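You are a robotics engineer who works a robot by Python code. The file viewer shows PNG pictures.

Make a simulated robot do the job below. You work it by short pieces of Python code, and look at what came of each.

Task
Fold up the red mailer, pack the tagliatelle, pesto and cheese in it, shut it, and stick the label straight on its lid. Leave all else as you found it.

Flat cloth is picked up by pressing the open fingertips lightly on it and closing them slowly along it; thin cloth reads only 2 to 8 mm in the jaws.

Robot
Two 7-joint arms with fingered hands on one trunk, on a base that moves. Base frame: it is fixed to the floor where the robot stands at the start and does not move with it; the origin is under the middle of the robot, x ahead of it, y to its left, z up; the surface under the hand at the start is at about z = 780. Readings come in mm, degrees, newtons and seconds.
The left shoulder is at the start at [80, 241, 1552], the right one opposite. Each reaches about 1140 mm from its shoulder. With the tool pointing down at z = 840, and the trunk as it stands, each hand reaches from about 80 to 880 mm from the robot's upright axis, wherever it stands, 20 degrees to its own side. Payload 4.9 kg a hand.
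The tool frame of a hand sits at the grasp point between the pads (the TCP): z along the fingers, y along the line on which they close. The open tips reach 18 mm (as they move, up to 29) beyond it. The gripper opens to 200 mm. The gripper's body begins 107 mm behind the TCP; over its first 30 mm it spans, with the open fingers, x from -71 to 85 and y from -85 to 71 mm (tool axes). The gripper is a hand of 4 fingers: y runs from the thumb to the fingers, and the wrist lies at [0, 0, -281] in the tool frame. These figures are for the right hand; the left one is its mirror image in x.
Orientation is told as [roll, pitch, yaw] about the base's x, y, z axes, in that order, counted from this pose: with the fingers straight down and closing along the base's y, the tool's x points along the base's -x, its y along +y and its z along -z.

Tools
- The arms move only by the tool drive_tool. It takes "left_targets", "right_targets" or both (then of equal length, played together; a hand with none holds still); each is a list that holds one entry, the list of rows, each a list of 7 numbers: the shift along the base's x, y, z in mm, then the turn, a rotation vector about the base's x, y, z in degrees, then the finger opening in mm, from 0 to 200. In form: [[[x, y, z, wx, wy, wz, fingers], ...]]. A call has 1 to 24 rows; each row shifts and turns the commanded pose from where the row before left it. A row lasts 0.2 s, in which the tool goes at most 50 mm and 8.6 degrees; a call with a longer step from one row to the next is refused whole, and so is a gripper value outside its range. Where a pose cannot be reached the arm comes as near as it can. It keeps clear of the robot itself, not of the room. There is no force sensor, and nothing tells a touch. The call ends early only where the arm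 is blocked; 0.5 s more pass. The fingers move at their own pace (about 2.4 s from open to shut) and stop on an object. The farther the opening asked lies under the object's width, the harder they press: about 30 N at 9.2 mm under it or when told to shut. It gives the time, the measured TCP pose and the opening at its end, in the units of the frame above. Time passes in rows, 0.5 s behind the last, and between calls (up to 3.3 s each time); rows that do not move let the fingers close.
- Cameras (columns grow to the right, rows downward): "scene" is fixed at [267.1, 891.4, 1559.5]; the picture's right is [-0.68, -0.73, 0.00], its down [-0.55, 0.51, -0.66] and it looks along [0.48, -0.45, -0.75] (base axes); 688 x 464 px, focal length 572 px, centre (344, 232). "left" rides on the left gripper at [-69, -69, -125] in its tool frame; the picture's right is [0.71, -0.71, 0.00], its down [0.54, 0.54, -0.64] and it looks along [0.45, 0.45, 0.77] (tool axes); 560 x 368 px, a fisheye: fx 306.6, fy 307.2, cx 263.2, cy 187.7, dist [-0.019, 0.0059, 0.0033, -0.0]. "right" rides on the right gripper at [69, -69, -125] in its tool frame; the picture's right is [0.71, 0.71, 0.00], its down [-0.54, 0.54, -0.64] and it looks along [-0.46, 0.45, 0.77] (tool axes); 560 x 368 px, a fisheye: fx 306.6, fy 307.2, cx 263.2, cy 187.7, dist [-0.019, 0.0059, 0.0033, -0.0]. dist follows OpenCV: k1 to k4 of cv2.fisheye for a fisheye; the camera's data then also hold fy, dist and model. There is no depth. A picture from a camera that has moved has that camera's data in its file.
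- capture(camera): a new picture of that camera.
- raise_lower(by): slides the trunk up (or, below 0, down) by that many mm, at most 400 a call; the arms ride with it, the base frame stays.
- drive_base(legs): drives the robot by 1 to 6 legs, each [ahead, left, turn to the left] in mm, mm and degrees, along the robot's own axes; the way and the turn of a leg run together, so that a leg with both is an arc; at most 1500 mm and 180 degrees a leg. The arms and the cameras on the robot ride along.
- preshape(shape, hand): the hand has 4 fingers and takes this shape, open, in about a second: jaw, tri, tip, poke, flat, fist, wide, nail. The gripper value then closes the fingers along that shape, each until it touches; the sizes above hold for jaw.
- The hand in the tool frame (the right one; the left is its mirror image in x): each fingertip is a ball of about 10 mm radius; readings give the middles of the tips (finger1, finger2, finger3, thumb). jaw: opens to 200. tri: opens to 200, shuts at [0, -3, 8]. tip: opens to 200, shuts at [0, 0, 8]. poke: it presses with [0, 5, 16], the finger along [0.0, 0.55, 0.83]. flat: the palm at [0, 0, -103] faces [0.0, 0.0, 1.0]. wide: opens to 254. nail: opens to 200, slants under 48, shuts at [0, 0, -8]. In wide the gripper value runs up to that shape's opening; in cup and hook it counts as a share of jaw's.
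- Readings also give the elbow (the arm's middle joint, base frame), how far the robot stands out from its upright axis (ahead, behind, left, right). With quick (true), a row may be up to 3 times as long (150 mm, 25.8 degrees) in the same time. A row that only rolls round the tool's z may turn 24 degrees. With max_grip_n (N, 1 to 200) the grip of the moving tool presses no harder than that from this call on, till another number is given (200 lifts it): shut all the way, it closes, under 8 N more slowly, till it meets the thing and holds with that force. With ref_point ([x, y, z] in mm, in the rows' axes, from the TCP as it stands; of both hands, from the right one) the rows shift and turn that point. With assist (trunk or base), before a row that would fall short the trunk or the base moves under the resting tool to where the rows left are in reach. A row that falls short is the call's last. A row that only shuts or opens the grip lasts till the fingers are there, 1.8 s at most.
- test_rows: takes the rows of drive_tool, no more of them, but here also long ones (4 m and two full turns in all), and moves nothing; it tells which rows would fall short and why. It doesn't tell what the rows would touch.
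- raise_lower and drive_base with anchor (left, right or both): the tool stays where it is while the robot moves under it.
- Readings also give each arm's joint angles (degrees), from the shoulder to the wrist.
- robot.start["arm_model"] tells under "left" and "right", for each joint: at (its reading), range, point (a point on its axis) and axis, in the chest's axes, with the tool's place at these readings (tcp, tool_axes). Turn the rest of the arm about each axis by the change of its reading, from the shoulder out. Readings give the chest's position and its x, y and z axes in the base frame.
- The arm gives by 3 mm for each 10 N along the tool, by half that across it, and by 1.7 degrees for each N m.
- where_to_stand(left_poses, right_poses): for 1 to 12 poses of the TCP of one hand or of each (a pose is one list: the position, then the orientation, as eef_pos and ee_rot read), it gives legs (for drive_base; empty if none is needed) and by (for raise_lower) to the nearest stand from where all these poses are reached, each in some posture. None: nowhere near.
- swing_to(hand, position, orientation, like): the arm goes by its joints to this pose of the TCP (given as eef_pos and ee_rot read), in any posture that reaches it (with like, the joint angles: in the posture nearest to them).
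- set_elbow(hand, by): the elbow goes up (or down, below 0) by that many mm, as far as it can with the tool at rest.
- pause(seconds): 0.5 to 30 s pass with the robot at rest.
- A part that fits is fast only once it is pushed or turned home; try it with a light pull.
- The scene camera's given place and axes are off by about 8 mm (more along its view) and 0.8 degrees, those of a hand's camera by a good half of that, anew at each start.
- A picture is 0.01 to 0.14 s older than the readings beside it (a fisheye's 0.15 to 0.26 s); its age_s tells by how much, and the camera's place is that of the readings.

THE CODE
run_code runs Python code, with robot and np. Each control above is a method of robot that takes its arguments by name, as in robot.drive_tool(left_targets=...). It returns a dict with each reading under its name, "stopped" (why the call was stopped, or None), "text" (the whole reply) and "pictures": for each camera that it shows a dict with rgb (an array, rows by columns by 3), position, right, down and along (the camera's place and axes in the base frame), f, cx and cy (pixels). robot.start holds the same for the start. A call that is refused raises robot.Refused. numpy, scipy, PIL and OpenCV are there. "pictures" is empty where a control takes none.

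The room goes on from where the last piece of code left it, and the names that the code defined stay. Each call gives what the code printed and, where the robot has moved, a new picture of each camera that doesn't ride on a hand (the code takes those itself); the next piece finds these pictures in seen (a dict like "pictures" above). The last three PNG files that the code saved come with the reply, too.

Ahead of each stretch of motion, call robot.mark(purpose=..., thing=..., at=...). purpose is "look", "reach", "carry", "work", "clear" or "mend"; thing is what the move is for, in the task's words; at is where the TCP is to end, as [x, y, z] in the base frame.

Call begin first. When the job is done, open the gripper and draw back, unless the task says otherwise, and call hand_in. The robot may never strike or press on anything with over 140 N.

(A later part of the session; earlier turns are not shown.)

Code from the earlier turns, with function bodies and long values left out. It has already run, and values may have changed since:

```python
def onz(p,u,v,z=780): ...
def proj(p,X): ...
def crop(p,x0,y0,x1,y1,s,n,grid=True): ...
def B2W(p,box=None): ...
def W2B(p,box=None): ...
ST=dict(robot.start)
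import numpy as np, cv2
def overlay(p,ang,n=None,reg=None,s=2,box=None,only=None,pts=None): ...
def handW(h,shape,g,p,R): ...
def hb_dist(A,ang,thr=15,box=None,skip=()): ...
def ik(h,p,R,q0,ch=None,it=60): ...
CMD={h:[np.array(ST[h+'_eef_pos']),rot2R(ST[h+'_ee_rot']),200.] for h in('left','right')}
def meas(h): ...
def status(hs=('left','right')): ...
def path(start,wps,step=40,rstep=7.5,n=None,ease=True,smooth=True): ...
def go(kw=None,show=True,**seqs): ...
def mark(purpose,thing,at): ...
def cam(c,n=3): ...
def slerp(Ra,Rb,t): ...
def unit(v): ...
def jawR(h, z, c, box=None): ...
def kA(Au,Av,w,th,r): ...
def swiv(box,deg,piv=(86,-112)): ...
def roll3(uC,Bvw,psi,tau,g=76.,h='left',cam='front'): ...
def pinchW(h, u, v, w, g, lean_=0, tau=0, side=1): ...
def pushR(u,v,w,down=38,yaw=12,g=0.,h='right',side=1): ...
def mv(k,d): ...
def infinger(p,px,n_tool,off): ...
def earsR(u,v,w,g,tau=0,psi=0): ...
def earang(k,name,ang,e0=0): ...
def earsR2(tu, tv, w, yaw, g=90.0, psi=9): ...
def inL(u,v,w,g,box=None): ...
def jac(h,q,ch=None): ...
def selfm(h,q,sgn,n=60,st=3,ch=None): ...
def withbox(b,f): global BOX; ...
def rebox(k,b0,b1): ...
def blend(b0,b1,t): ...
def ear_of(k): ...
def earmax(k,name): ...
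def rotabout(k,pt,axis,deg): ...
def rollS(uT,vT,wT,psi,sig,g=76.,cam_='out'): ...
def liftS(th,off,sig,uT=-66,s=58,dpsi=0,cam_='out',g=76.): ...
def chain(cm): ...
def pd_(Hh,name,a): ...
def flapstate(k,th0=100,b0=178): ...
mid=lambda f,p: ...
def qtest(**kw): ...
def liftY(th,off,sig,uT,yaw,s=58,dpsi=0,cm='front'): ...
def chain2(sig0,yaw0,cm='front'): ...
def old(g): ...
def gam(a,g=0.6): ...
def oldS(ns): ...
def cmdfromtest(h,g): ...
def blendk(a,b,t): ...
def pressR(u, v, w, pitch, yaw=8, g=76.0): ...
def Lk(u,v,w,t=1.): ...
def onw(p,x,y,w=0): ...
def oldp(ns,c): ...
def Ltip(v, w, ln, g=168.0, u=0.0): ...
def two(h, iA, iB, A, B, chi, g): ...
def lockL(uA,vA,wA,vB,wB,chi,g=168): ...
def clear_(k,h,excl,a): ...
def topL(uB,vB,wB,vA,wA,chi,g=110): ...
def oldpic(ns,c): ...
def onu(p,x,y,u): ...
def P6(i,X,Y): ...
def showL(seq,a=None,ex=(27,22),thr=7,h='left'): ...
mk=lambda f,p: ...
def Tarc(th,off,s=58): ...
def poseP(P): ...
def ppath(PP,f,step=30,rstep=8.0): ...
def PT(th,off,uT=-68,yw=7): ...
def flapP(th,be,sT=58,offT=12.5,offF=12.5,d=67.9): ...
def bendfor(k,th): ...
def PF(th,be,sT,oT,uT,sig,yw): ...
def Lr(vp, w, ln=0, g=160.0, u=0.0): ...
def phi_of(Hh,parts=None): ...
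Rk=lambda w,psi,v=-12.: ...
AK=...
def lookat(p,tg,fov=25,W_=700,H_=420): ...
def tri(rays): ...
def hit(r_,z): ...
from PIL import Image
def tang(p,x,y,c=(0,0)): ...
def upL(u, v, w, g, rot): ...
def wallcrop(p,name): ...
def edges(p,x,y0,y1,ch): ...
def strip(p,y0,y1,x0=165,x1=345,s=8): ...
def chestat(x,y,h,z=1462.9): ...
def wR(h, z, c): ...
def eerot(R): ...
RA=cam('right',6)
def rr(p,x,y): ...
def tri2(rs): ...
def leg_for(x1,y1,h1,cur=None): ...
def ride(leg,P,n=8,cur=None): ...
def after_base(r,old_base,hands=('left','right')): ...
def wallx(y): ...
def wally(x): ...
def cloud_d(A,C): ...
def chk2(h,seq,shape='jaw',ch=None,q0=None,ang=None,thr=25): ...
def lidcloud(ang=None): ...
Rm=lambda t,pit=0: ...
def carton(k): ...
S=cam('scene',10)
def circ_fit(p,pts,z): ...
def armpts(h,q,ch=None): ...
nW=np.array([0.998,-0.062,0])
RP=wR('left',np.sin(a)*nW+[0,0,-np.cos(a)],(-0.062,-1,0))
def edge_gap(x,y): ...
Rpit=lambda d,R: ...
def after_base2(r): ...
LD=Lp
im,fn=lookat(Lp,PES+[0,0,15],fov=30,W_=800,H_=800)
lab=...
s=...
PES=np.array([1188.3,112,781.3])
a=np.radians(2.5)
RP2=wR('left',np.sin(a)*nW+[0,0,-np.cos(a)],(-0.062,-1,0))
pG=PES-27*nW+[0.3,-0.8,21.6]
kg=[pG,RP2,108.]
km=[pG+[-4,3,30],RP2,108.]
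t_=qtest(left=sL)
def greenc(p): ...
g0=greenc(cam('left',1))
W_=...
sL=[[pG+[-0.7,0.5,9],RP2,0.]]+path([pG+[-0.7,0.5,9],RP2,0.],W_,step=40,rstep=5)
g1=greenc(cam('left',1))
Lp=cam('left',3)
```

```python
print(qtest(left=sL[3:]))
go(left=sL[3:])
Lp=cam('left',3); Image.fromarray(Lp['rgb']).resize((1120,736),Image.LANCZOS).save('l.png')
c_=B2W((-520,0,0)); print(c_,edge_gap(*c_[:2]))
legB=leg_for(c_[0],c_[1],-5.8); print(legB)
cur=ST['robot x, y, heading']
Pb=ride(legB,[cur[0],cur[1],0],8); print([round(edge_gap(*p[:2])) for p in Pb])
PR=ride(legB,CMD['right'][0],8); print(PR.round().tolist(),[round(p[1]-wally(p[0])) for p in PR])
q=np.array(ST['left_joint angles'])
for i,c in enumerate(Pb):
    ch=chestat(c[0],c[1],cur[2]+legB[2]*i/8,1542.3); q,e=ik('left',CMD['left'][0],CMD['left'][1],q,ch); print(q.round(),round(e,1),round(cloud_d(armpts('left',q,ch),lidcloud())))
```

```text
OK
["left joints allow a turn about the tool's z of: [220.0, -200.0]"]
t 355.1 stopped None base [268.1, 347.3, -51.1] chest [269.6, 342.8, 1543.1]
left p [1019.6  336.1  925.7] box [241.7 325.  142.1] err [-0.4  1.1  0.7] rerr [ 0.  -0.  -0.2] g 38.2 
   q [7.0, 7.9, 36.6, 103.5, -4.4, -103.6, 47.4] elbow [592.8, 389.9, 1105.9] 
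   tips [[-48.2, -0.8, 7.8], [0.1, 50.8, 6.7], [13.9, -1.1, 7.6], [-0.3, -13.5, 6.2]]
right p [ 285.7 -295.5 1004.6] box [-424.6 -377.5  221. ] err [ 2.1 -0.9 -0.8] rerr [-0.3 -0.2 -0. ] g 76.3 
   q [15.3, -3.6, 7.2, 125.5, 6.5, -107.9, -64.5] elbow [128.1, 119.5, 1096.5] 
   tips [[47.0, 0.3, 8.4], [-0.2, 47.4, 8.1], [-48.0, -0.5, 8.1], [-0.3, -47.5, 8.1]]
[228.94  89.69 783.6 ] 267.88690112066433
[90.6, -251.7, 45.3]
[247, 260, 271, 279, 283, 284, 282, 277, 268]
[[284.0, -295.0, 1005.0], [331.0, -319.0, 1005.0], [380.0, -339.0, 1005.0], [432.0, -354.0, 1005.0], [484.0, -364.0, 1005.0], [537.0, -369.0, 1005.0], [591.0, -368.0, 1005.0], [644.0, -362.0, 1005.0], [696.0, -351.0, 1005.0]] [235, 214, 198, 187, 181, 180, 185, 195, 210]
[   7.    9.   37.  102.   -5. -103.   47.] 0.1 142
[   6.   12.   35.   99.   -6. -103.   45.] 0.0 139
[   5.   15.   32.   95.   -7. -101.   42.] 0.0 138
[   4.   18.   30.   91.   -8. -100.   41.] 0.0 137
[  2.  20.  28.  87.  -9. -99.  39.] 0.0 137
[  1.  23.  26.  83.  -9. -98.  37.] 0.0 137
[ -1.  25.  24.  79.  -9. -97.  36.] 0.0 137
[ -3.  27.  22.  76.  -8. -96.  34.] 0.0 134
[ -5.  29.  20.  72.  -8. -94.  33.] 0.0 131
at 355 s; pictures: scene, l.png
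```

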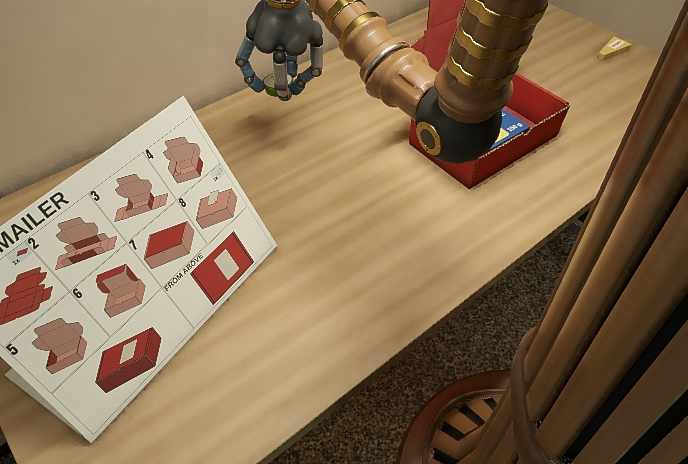

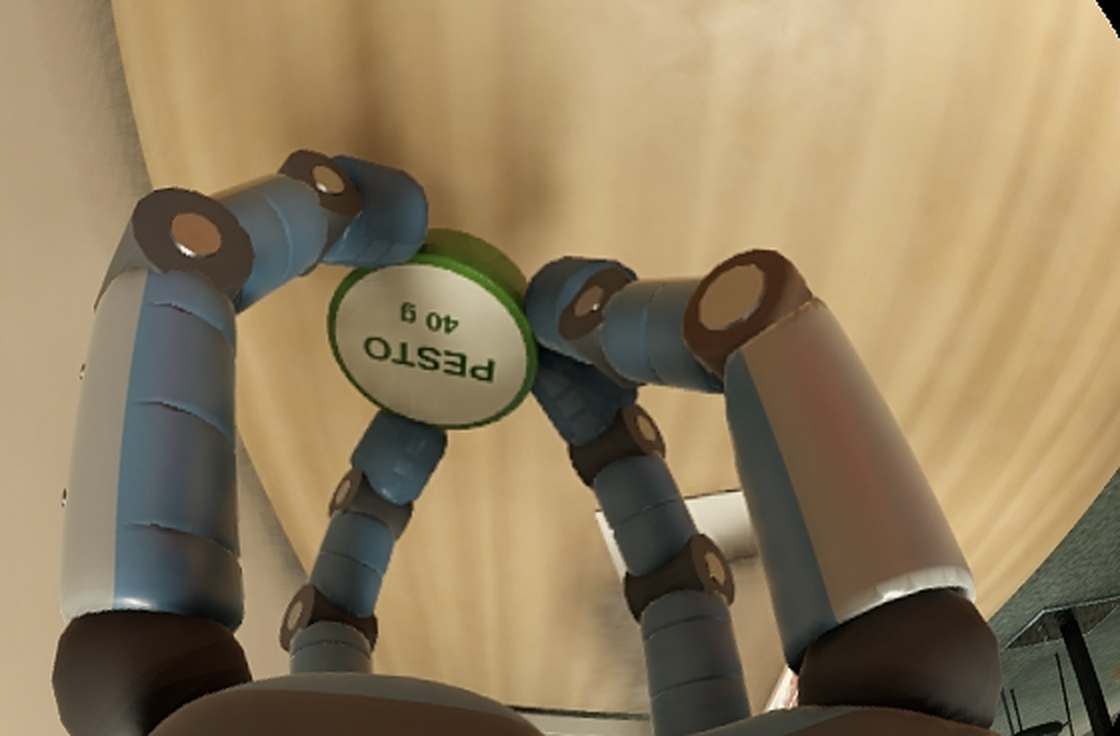

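```python
c_=B2W((-585,0,0)); legB=leg_for(c_[0],c_[1],-5.8); print(c_,legB)
PR=ride(legB,CMD['right'][0],8); print([round(p[1]-wally(p[0])) for p in PR],PR[-1].round())
ch=chestat(c_[0],c_[1],-5.8,1542.3); print(ik('left',CMD['left'][0],CMD['left'][1],q,ch))
mark('carry','pesto',B2W((-12,50,42)))
r=robot.drive_base(legs=[legB],anchor='left'); print(r['stopped'], [l for l in r['text'].split('\n') if not l.startswith(('left_','right_'))])
after_base2(r); status()
Lp=cam('left',3); Image.fromarray(Lp['rgb']).resize((1120,736),Image.LANCZOS).save('l.png')
RB2=cam('right',6); Image.fromarray(RB2['rgb']).resize((1120,736),Image.LANCZOS).save('r.png')
```

```text
[164.27  96.26 783.6 ] [29.0, -277.4, 45.3]
[235, 217, 203, 194, 188, 188, 191, 199, 212] [ 631. -344. 1005.]
(array([ -2.26,  39.59,  19.51,  54.71, -10.51, -87.17,  33.68]), 0.23646325702365228)
None ['time_s: 361.9', 'trunk travel left (down, up): [-561.0, 279.0]', 'robot x, y, heading: [169.9, 101.5, -5.8]', 'stands out: [901.0, 300.0, 405.0, 467.0]', 'chest position: [169.6, 97.0, 1543.7]', 'chest axes: [[0.9943, -0.107, -0.0039], [0.107, 0.9943, 0.0002], [0.0038, -0.0006, 1.0]]']
t 361.9 stopped None base [169.9, 101.5, -5.8] chest [169.6, 97.0, 1543.7]
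left p [1022.2  332.2  925.4] box [244.7 321.4 141.8] err [ 0.1 -1.4  0.6] rerr [ 0.4 -0.6  0. ] g 37.3 
   q [-2.6, 38.3, 18.9, 57.6, -9.8, -88.2, 34.1] elbow [577.0, 294.9, 1216.4] 
   tips [[-48.2, -0.8, 7.8], [0.1, 50.8, 6.7], [14.1, 0.2, 6.6], [-0.2, -13.7, 7.1]]
right p [ 628.8 -344.7 1006. ] box [ -78.3 -391.8  222.4] err [ 0.5 -0.2  0.6] rerr [ 0.  -0.4 -0.4] g 76.3 
   q [15.4, -3.8, 7.3, 125.8, 6.6, -108.0, -64.5] elbow [223.0, -159.0, 1095.8] 
   tips [[47.0, 0.3, 8.4], [-0.2, 47.4, 8.1], [-48.0, -0.5, 8.1], [-0.3, -47.5, 8.1]]
at 362 s; pictures: scene, l.png, r.png
```

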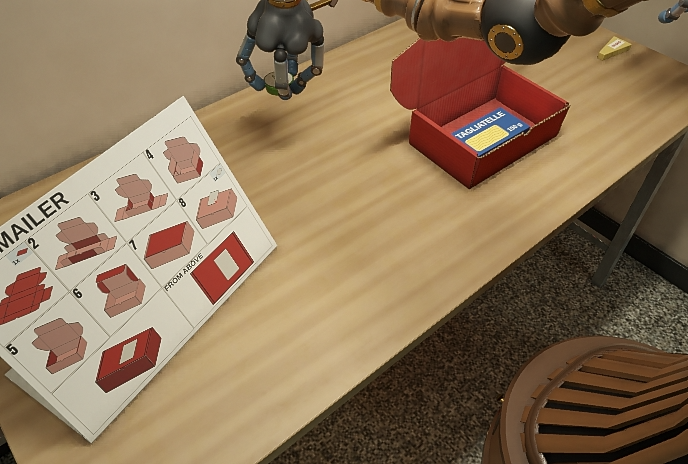

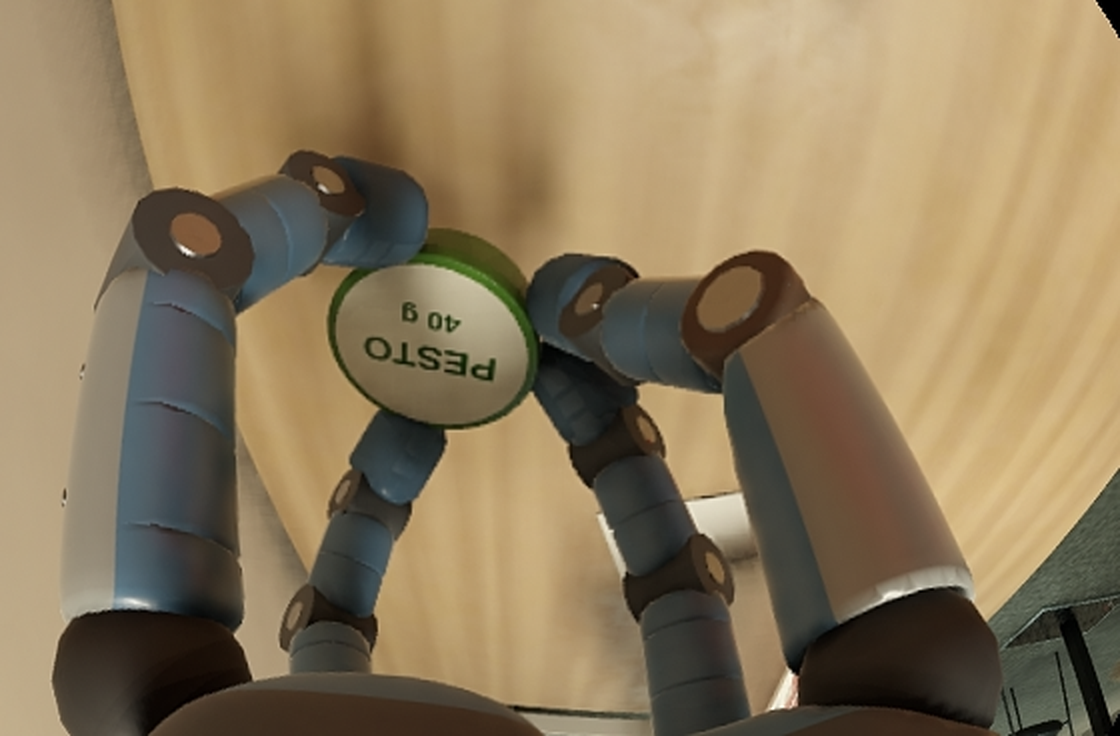

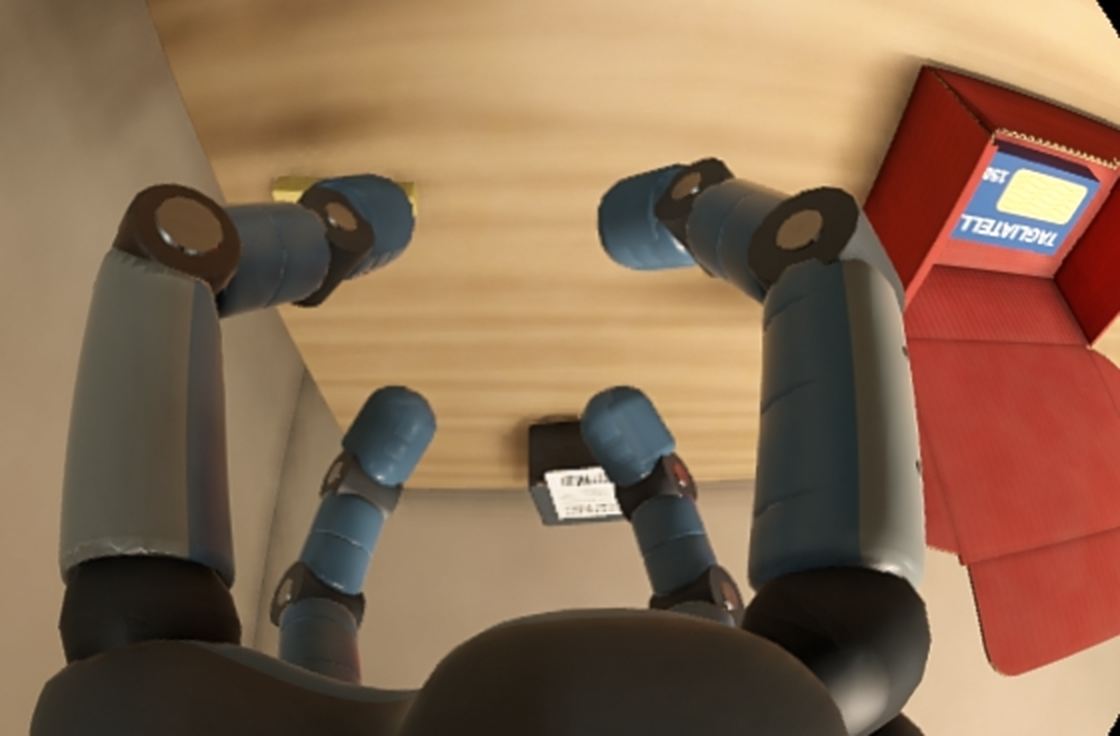

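```python
S=cam('scene',10); crop(S,592,30,640,66,26,'a.png')
crop(RA,160,172,245,215,13,'b.png')
```

```text
at 362 s; pictures: a.png, b.png
```

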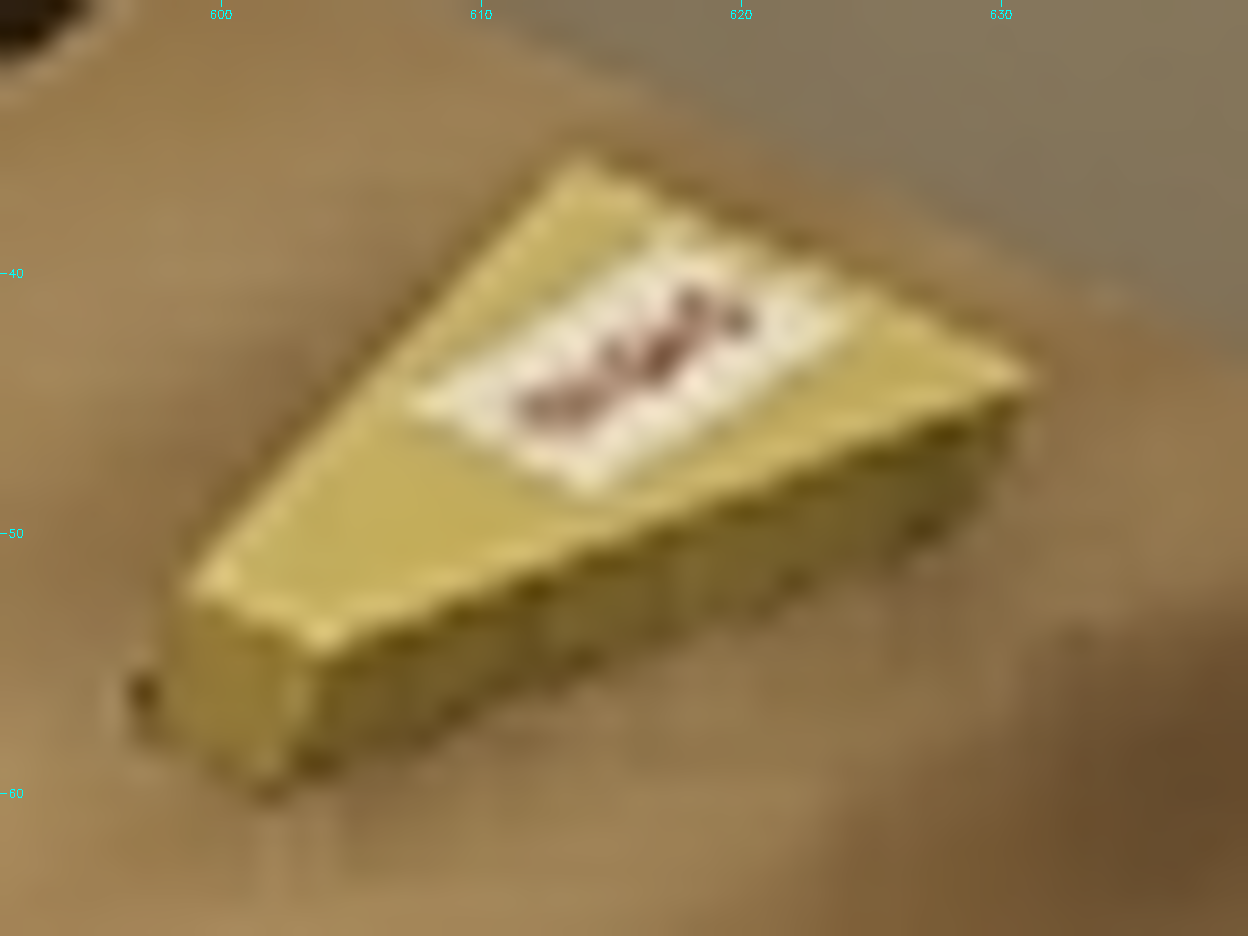

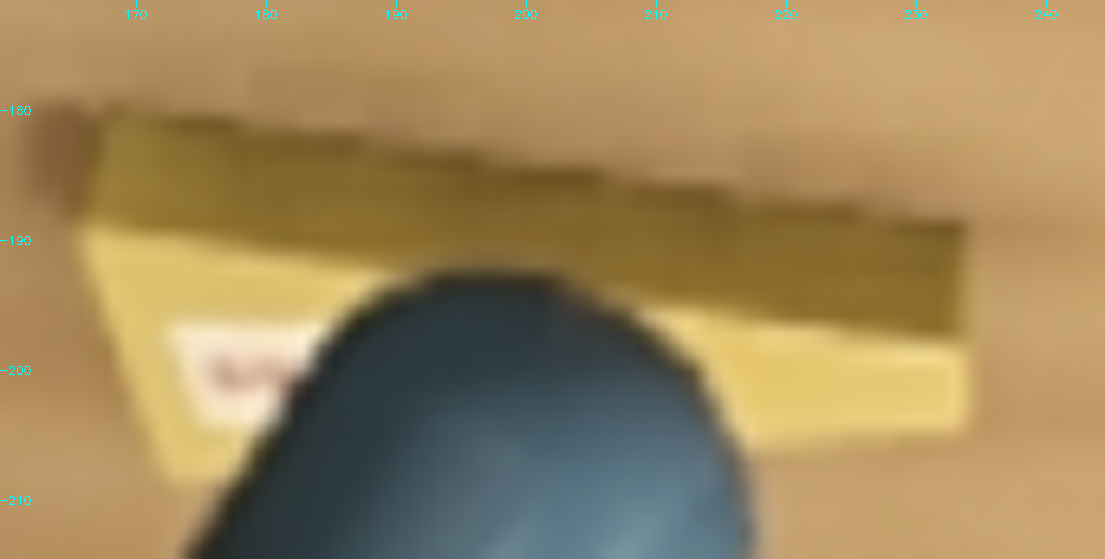

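```python
prs=[((631,44),(166,189)),((603.8,54.7),(234,198)),((598.7,52.3),(234,204.7)),((613.7,35.5),(172.7,209))]
for a,b in prs: print(tri2([rr(S,*a),rr(RA,*b)]))
print('bottom',tri2([rr(S,602,60.3),rr(RA,233.7,188.7)]))
for h_ in (14,17):
    print(h_,[onz(S,*a,781.3+h_).round().tolist() for a,b in prs]); print(h_,[onz(RA,*b,781.3+h_).round().tolist() for a,b in prs])
print('side edge',[onz(RB2,x/2,y/2,781.3).round() for x,y in [(147,2),(212,180),(280,318),(340,428)]])
```

```text
(array([ 707.82, -516.06,  796.3 ]), [0.5, 0.5])
(array([ 730.41, -424.3 ,  795.49]), [0.7, 0.7])
(array([ 744.96, -425.1 ,  796.35]), [1.5, 1.5])
(array([ 756.99, -518.34,  798.33]), [0.5, 0.5])
bottom (array([ 730.16, -425.44,  779.87]), [0.9, 0.9])
14 [[708.0, -517.0, 795.0], [730.0, -423.0, 795.0], [744.0, -424.0, 795.0], [758.0, -523.0, 795.0]]
14 [[710.0, -517.0, 795.0], [732.0, -425.0, 795.0], [749.0, -426.0, 795.0], [763.0, -521.0, 795.0]]
17 [[706.0, -511.0, 798.0], [728.0, -418.0, 798.0], [742.0, -419.0, 798.0], [757.0, -517.0, 798.0]]
17 [[706.0, -515.0, 798.0], [727.0, -424.0, 798.0], [745.0, -425.0, 798.0], [758.0, -519.0, 798.0]]
side edge [array([ 561., -553.,  781.]), array([ 699., -567.,  781.]), array([ 851., -575.,  781.]), array([1037., -587.,  781.])]
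at 362 s; pictures: none, as the robot has not moved
```

```python
from scipy.optimize import least_squares
import cv2
Lp=cam('left',6); a=Lp['rgb'].astype(int)
m=((a[...,0]-a[...,1]<22)&(a[...,0]-a[...,1]>-4)&(a[...,1]>70)&(a[...,2]>45)).astype(np.uint8); m[:,:160]=0;m[:,272:]=0;m[:125]=0;m[216:]=0
n,lb=cv2.connectedComponents(cv2.morphologyEx(m,cv2.MORPH_OPEN,np.ones((3,3),np.uint8))); mm=(lb==lb[142,215]).astype(np.uint8)
cs=cv2.findContours(mm,cv2.RETR_EXTERNAL,cv2.CHAIN_APPROX_NONE)[0][0]; hull=cv2.convexHull(cs)[:,0,:]+0.5; print(len(hull),hull.min(0),hull.max(0))
rs=[rr(Lp,x,y) for x,y in hull]; pL,RL_=meas('left')[:2]
def f_(v):
    nrm=unit(np.array([v[3],v[4],1.])); c=v[:3]; return [np.linalg.norm(o+d*((c-o)@nrm)/(d@nrm)-c)-26.4 for o,d in rs]
s=least_squares(f_,np.r_[pL+[27,0,-2],0,0],loss='soft_l1'); print((s.x[:3]-pL).round(1),np.degrees(s.x[3:]).round(1),np.abs(s.fun).mean(),'hand axis',RL_[:,2].round(3))
```

```text
38 [168.5 132.5] [263.5 211.5]
[25.7 -3.4  2.4] [2.1 0.6] 0.057662738976213636 hand axis [ 0.11 -0.02 -0.99]
at 362 s; pictures: none, as the robot has not moved
```

```python
a=np.radians(3.5); RPB=jawR('left',(np.sin(a),0,-np.cos(a)),(0,-1,0))
W_=[[np.array([880,358,932.]),slerp(CMD['left'][1],RPB,0.3),0.],[np.array([760,290,932.]),slerp(CMD['left'][1],RPB,0.6),0.],[B2W((-30,160,138)),RPB,0.],[B2W((-18,70,118)),RPB,0.],[B2W((-14,52,92)),RPB,0.]]
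sL=path(CMD['left'],W_,step=45,rstep=5)
CH=np.array([735.8,-470.5,781.3]); RC=wR('right',(0,0,-1),(-np.cos(np.radians(-2.7)),-np.sin(np.radians(-2.7)),0))
khR=[CH+[-8,6,88],RC,106.]
sR=path(CMD['right'],[[np.array([690,-420,935.]),slerp(CMD['right'][1],RC,0.6),95.],khR],n=len(sL))
chk2('left',[[k[0],k[1],80.] for k in sL]); chk2('right',sR[::3]+[khR,[CH+[0,0,19],RC,104.]]); print(len(sL),len(sR),qtest(left=sL,right=sR))
```

```text
0 [1000.  343.  926.] 80 q [-3, 36, 19, 61, -9, -90, 33, 0] card h/a 149 193 lid a 152 wall 184 783 tab 123 {}
1 [958. 354. 929.] 80 q [-4, 30, 20, 72, -8, -95, 32, 0] card h/a 137 183 lid a 149 wall 227 783 tab 126 {}
2 [917. 358. 931.] 80 q [-5, 24, 21, 81, -6, -99, 32, 0] card h/a 139 187 lid a 137 wall 268 783 tab 128 {}
3 [877. 358. 932.] 80 q [-7, 19, 21, 89, -5, -102, 32, 0] card h/a 142 200 lid a 130 wall 307 783 tab 129 {}
4 [835. 347. 932.] 80 q [-9, 14, 21, 96, -3, -104, 34, 0] card h/a 155 226 lid a 124 wall 348 783 tab 129 {}
5 [794. 324. 932.] 80 q [-12, 8, 20, 103, -2, -106, 38, 0] card h/a 185 264 lid a 120 wall 387 770 tab 130 {}
6 [764. 295. 932.] 80 q [-15, 5, 18, 107, -1, -107, 42, 0] card h/a 219 302 lid a 120 wall 415 739 tab 130 {}
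7 [746. 261. 930.] 80 q [-18, 3, 16, 109, -1, -107, 47, 0] card h/a 255 336 lid a 117 wall 429 704 tab 128 {}
8 [734. 218. 924.] 80 q [-21, 2, 14, 108, -1, -107, 52, 0] card h/a 297 375 lid a 104 wall 437 659 tab 123 {}
9 [733. 175. 918.] 80 q [-23, 4, 11, 106, -2, -106, 57, 0] card h/a 336 409 lid a 88 wall 435 616 tab 117 {}
10 [734. 131. 910.] 80 q [-26, 6, 9, 102, -2, -105, 62, 0] card h/a 376 444 lid a 80 wall 431 572 tab 109 {'oL': (21.5, 27), 'sL': (19.9, 27), 'iL': (21.3, 27)}
11 [736.  99. 892.] 80 q [-28, 7, 8, 98, -2, -102, 65, 0] card h/a 403 467 lid a 75 wall 426 540 tab 90 {'sL': (21.3, 22), 'iL': (20.8, 27)}
12 [738.  90. 876.] 80 q [-28, 7, 7, 95, -2, -99, 66, 0] card h/a 408 470 lid a 72 wall 424 531 tab 74 {'F': (23.1, 21), 'sL': (19.5, 21), 'iL': (19.2, 21)}
0 [ 633. -351. 1001.] 77 q [15, -2, 7, 123, 6, -108, -66, 0] card h/a 879 900 lid a 288 wall 511 131 tab 194 {}
1 [ 661. -385.  972.] 86 q [16, 4, 8, 113, 4, -108, -69, 0] card h/a 898 894 lid a 274 wall 476 98 tab 166 {}
2 [ 687. -416.  939.] 94 q [17, 9, 9, 102, 2, -105, -72, 0] card h/a 916 891 lid a 267 wall 444 69 tab 136 {}
3 [ 711. -444.  902.] 101 q [18, 15, 9, 90, -1, -102, -75, 0] card h/a 933 892 lid a 268 wall 413 42 tab 101 {}
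4 [ 728. -464.  869.] 106 q [19, 19, 9, 79, -3, -98, -76, 0] card h/a 945 896 lid a 271 wall 388 24 tab 70 {}
5 [ 728. -464.  869.] 106 q [19, 19, 9, 79, -3, -98, -76, 0] card h/a 945 896 lid a 271 wall 388 24 tab 70 {}
6 [ 736. -470.  800.] 104 q [20, 21, 9, 66, -3, -87, -76, 0] card h/a 944 898 lid a 255 wall 379 18 tab 1 {}
13 13 OK
at 362 s; pictures: scene
```

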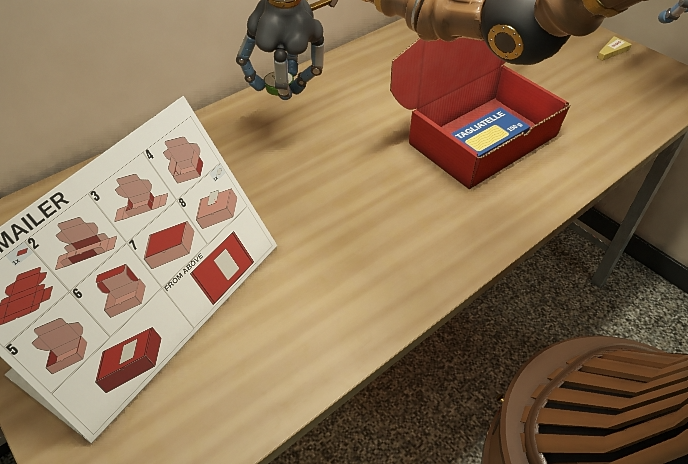

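```python
mark('carry','pesto',B2W((-13,53,41.5)))
go(left=sL,right=sR)
Lp=cam('left',4); RC1=cam('right',6)
overlay(Lp,AK,'l.png',(0,0,560,368),2)
Image.fromarray(RC1['rgb']).resize((1120,736),Image.LANCZOS).save('r.png')
crop(RC1,185,75,345,165,8,'a.png')
```

```text
["left joints allow a turn about the tool's z of: [240.0, -110.0]", "right joints allow a turn about the tool's z of: [290.0, -100.0]"]
t 365.6 stopped None base [169.9, 101.5, -5.9] chest [168.3, 94.9, 1543.5]
left p [736.6  91.6 875.1] box [-15.1  53.2  91.5] err [-1.   1.3 -0.5] rerr [ 0.4 -0.7 -0.3] g 37.3 
   q [-26.4, 6.6, 5.0, 96.6, -2.6, -99.3, 66.0] elbow [347.9, 280.9, 1106.7] 
   tips [[-48.2, -0.8, 7.8], [0.1, 50.8, 6.7], [14.1, 0.2, 6.6], [0.0, -14.0, 5.5]]
right p [ 728.9 -464.7  868.3] box [  33.4 -501.    84.7] err [ 1.1 -0.2 -1. ] rerr [-0.2 -0.6 -0.3] g 104.7 
   q [19.5, 18.4, 8.2, 80.4, -2.4, -97.9, -75.8] elbow [376.4, -231.6, 1131.6] 
   tips [[61.9, -0.4, 8.7], [0.1, 63.1, 8.3], [-61.8, 0.6, 7.9], [-0.1, -61.7, 7.2]]
at 366 s; pictures: scene, l.png, r.png, a.png
```

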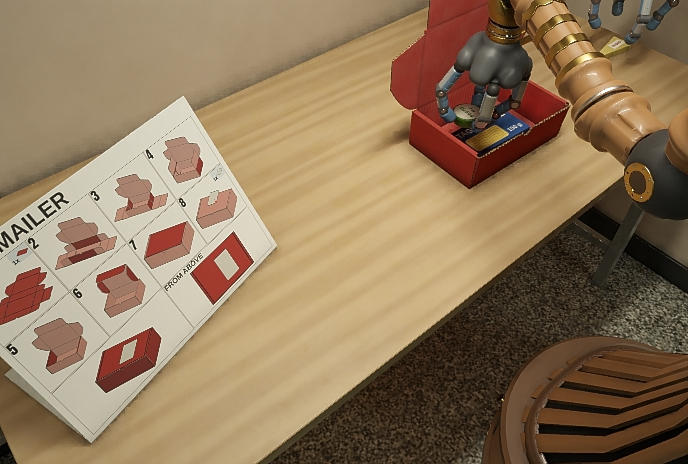

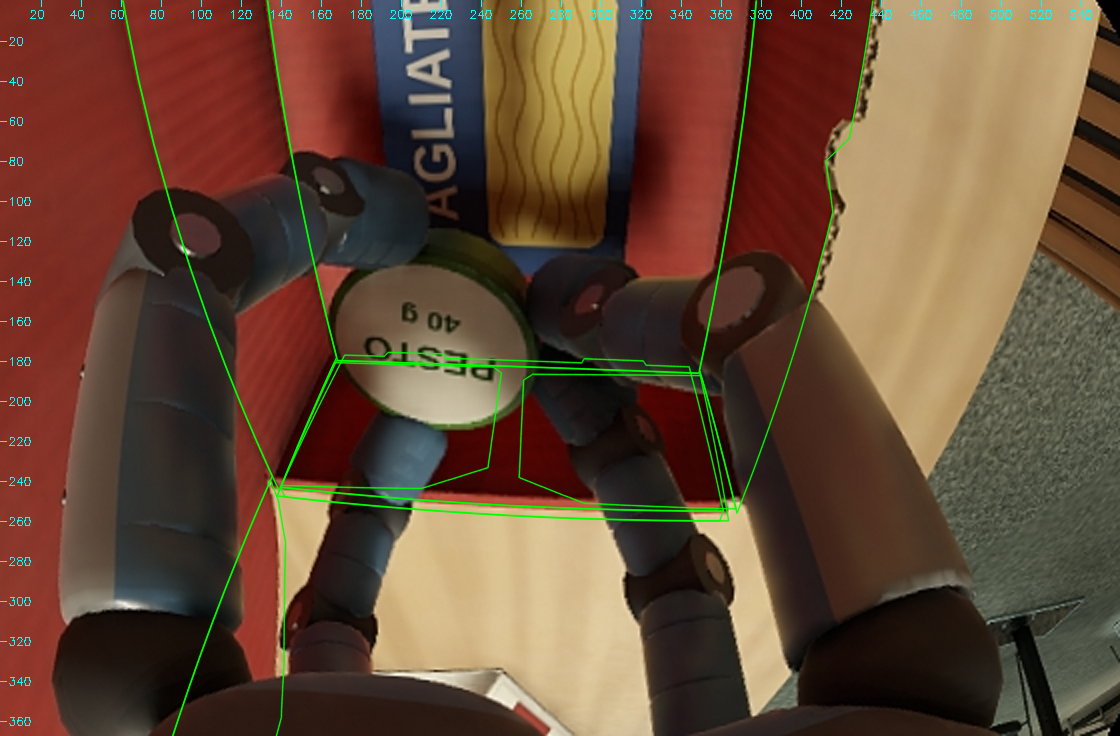

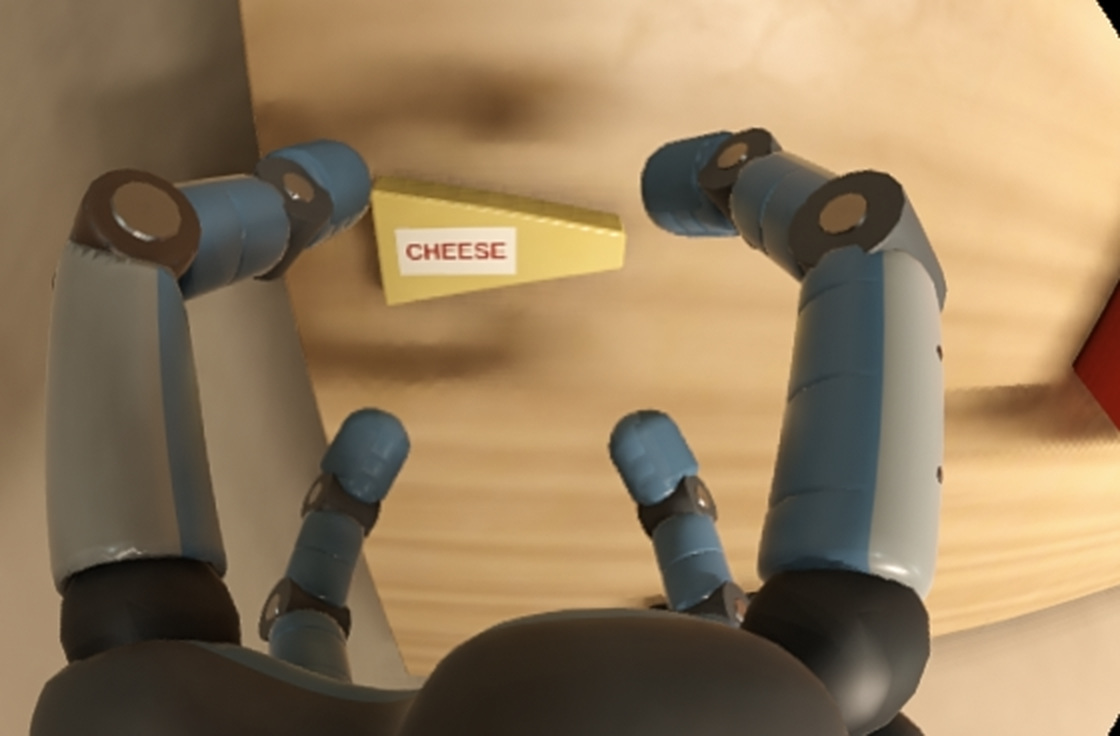

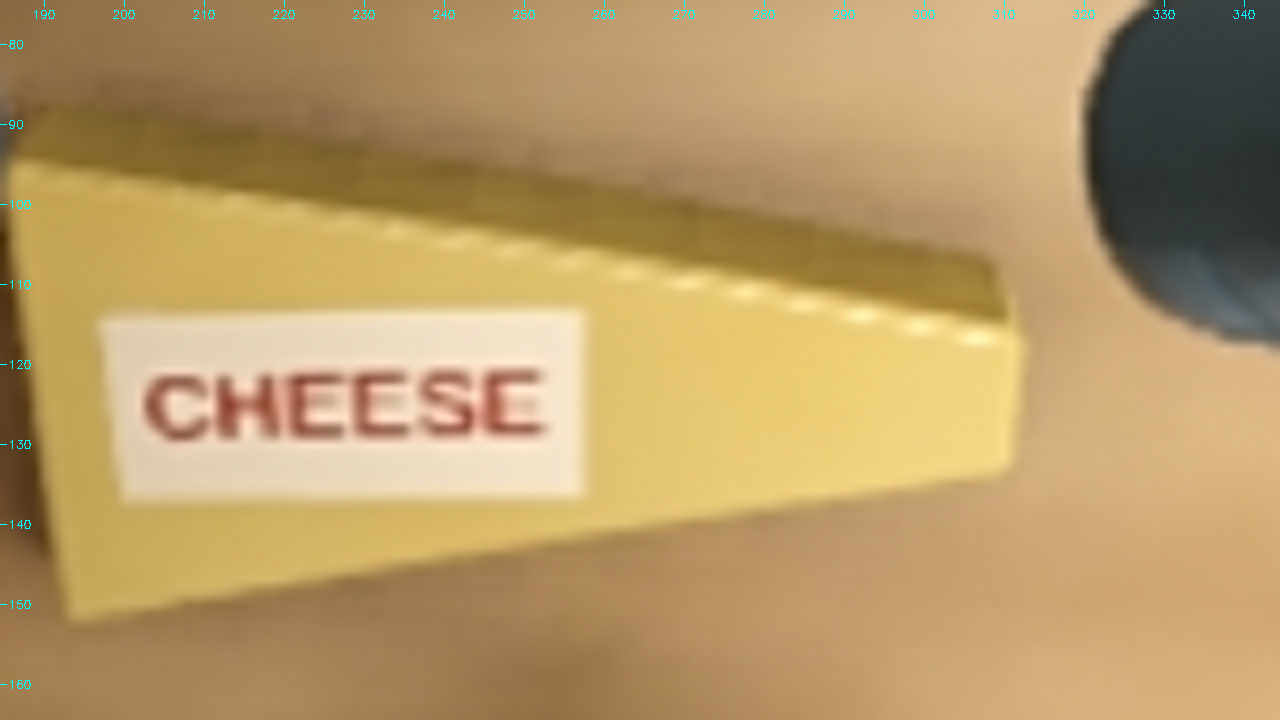

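```python
for h_ in (14,16,18):
    C=np.array([onz(RC1,x,y,781.3+h_) for x,y in [(185.5,94.5),(312.5,116),(311,133),(193,152.3)]]); print(h_,C[:,:2].round(1).tolist())
print([onz(RC1,x,y,781.3).round(1) for x,y in [(188.5,87.7),(308.5,107)]])
print('side edge',[onz(RC1,x/2,y/2,781.3).round() for x,y in [(240,2),(258,140),(290,300),(325,440)]])
print('L wall top', [W2B(onz(Lp,x,y,783.6+84)).round(1) for x,y in [(150,247),(240,253),(320,254)]])
print('carton',[W2B(onz(Lp,x,y,803.6)).round(1) for x,y in [(186,20),(320,20),(313,128),(270,137)]])
```

```text
14 [[708.4, -516.7], [731.6, -423.2], [746.7, -423.8], [760.2, -519.8]]
16 [[707.5, -516.1], [730.6, -423.6], [745.5, -424.1], [758.8, -519.2]]
18 [[706.7, -515.5], [729.5, -423.9], [744.3, -424.4], [757.5, -518.5]]
[array([ 708.6, -517.4,  781.3]), array([ 730.8, -424.6,  781.3])]
side edge [array([ 631., -559.,  781.]), array([ 687., -564.,  781.]), array([ 763., -569.,  781.]), array([ 855., -576.,  781.])]
L wall top [array([ 75. , 129.8,  84. ]), array([  4.4, 128.1,  84. ]), array([-52.7, 125.5,  84. ])]
carton [array([ 40. , -18.5,  20. ]), array([-44.8, -17.3,  20. ]), array([-45. ,  61.8,  20. ]), array([-13.6,  70.8,  20. ])]
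at 366 s; pictures: none, as the robot has not moved
```

```python
kp=[B2W((-13,44,41.8)),RPB,0.]
kgR=[np.array([734.6,-469.6,800.8]),RC,104.]
sL=path(CMD['left'],[mv(kp,(0,1,16)),mv(kp,(0,0,4))],n=4)+[kp]
sR=path(CMD['right'],[[kgR[0]+[-1,1,24],RC,105.],[kgR[0]+[0,0,4],RC,104.]],n=4)+[kgR]
print([hb_dist(handW('left','jaw',96,k[0],k[1]),AK,16) for k in sL[-2:]]); print(qtest(left=sL,right=sR))
go(left=sL,right=sR)
Lp=cam('left',3); Rp=cam('right',3)
Image.fromarray(Lp['rgb']).resize((1120,736),Image.LANCZOS).save('l.png'); Image.fromarray(Rp['rgb']).resize((1120,736),Image.LANCZOS).save('r.png')
```

```text
[{'F': (6.5, 21), 'sL': (12.7, 21), 'iL': (11.6, 21)}, {'F': (5.8, 31), 'sL': (12.2, 20), 'iL': (11.5, 21)}]
OK
["left joints allow a turn about the tool's z of: [240.0, -100.0]", "right joints allow a turn about the tool's z of: [280.0, -100.0]"]
t 367.1 stopped None base [169.8, 101.5, -5.9] chest [167.1, 96.0, 1543.7]
left p [738.6  82.4 826.6] box [-12.2  44.2  43. ] err [0.8 0.2 1.2] rerr [ 0.3 -1.1 -0.2] g 37.4 
   q [-26.7, 6.7, 4.5, 89.7, -2.6, -92.2, 67.1] elbow [347.9, 280.1, 1107.3] 
   tips [[-46.7, -1.4, 7.5], [0.7, 50.1, 7.5], [13.9, -1.0, 7.1], [-0.7, -13.9, 5.9]]
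right p [ 734.1 -469.5  800.6] box [  39.1 -505.3   17. ] err [-0.5  0.1 -0.2] rerr [-0.2 -0.6 -0.3] g 104.4 
   q [20.1, 20.0, 8.1, 68.5, -2.6, -87.6, -75.8] elbow [387.1, -238.5, 1136.5] 
   tips [[61.9, -0.4, 8.7], [0.1, 63.1, 8.3], [-61.8, 0.6, 7.9], [-0.1, -61.7, 7.2]]
at 367 s; pictures: scene, l.png, r.png
```

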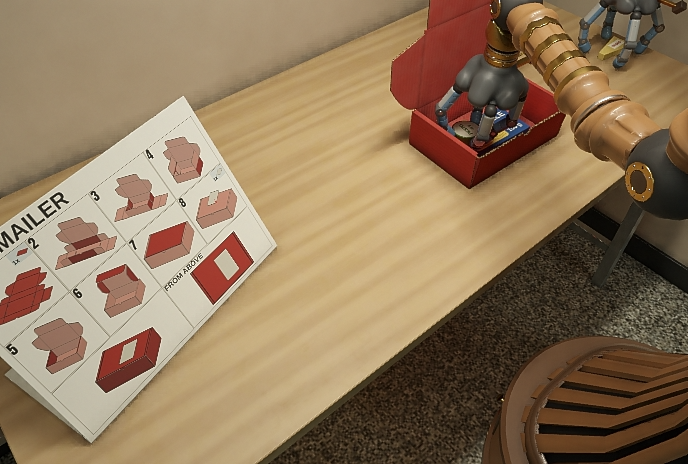

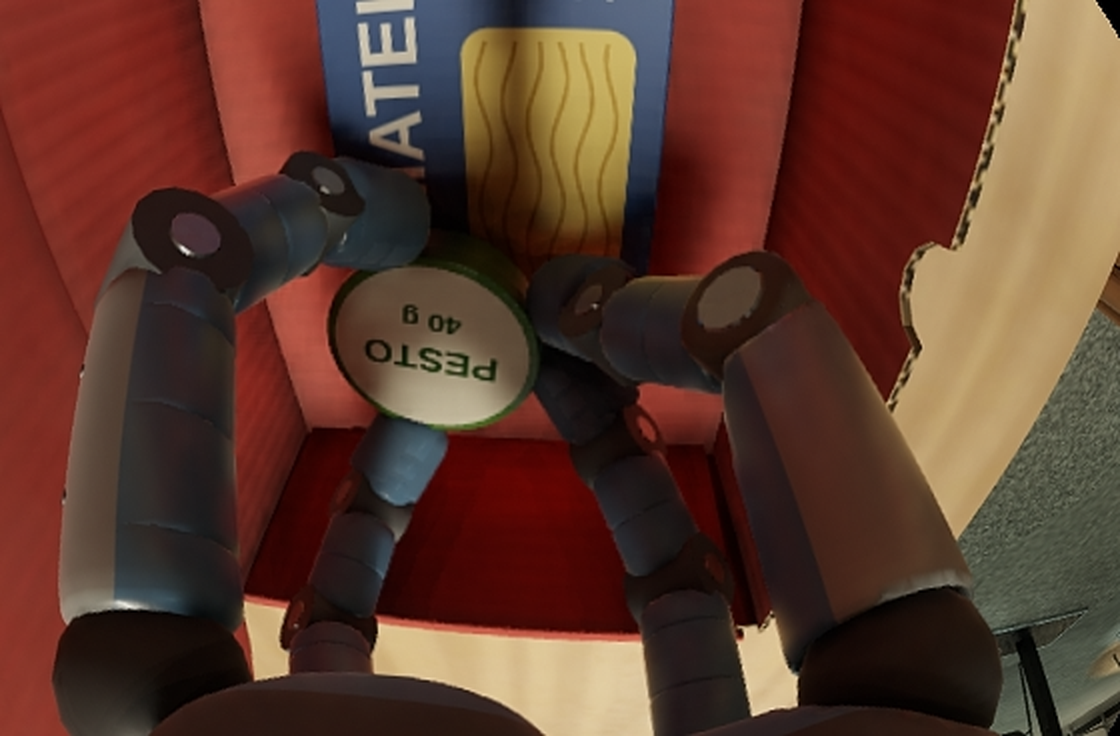

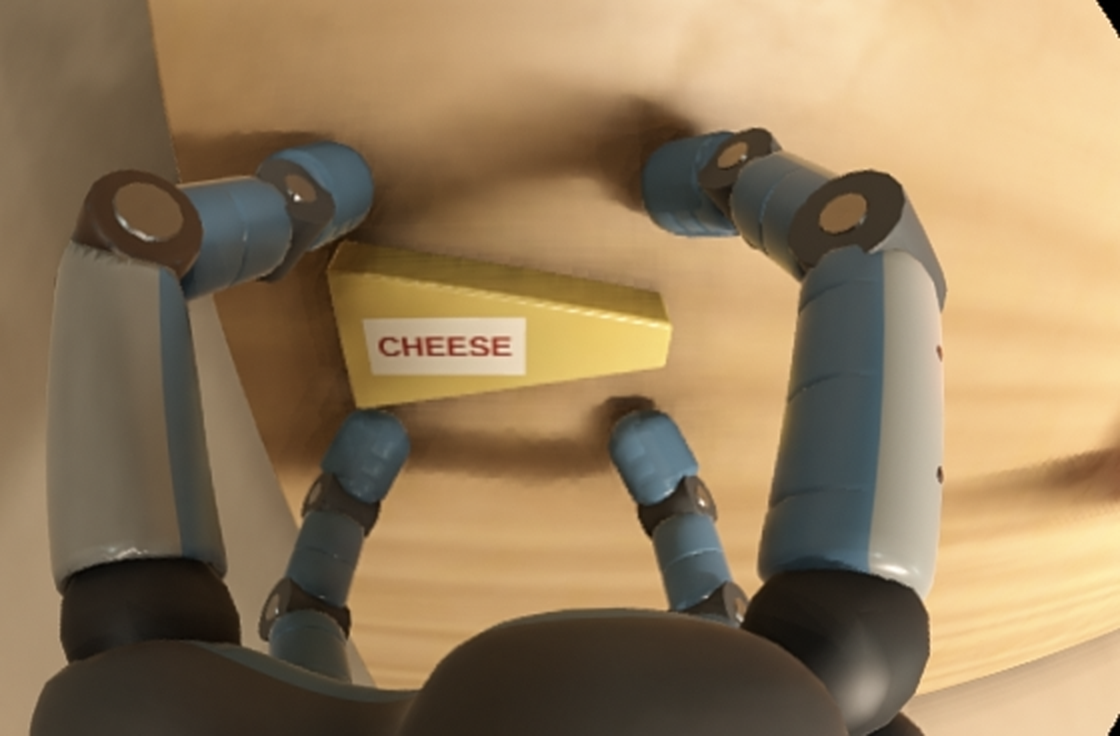

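```python
kl=CMD['left']; kr=CMD['right']
go(left=[[kl[0],kl[1],97.]],right=[[kr[0],kr[1],20.]],kw=dict(max_grip_n=9))
Lp=cam('left',2); Rp=cam('right',2)
Image.fromarray(Lp['rgb']).resize((1120,736),Image.LANCZOS).save('l.png'); Image.fromarray(Rp['rgb']).resize((1120,736),Image.LANCZOS).save('r.png')
```

```text
["left joints allow a turn about the tool's z of: [240.0, -100.0]", "right joints allow a turn about the tool's z of: [280.0, -100.0]"]
t 370.1 stopped None base [169.9, 101.5, -5.8] chest [167.6, 96.2, 1544.4]
left p [738.6  82.  825.2] box [-12.2  43.8  41.6] err [ 0.8 -0.2 -0.2] rerr [ 0.4 -0.7 -0.2] g 97.5 
   q [-26.7, 6.8, 4.5, 89.3, -2.6, -92.2, 67.1] elbow [350.4, 281.5, 1102.8] 
   tips [[-59.2, 0.7, 7.9], [-0.3, 60.0, 7.6], [58.7, 0.0, 7.8], [-0.3, -58.8, 7.7]]
right p [ 734.4 -469.6  800.6] box [  39.4 -505.4   17. ] err [-0.2  0.  -0.2] rerr [-0.2 -0.6 -0.3] g 55.2 
   q [20.1, 19.9, 8.1, 68.7, -2.6, -87.7, -75.8] elbow [381.5, -240.7, 1137.2] 
   tips [[25.9, -3.0, 6.1], [-3.0, 26.0, 7.3], [-37.2, 2.3, 6.0], [-0.7, -39.2, 7.4]]
at 370 s; pictures: scene, l.png, r.png
```

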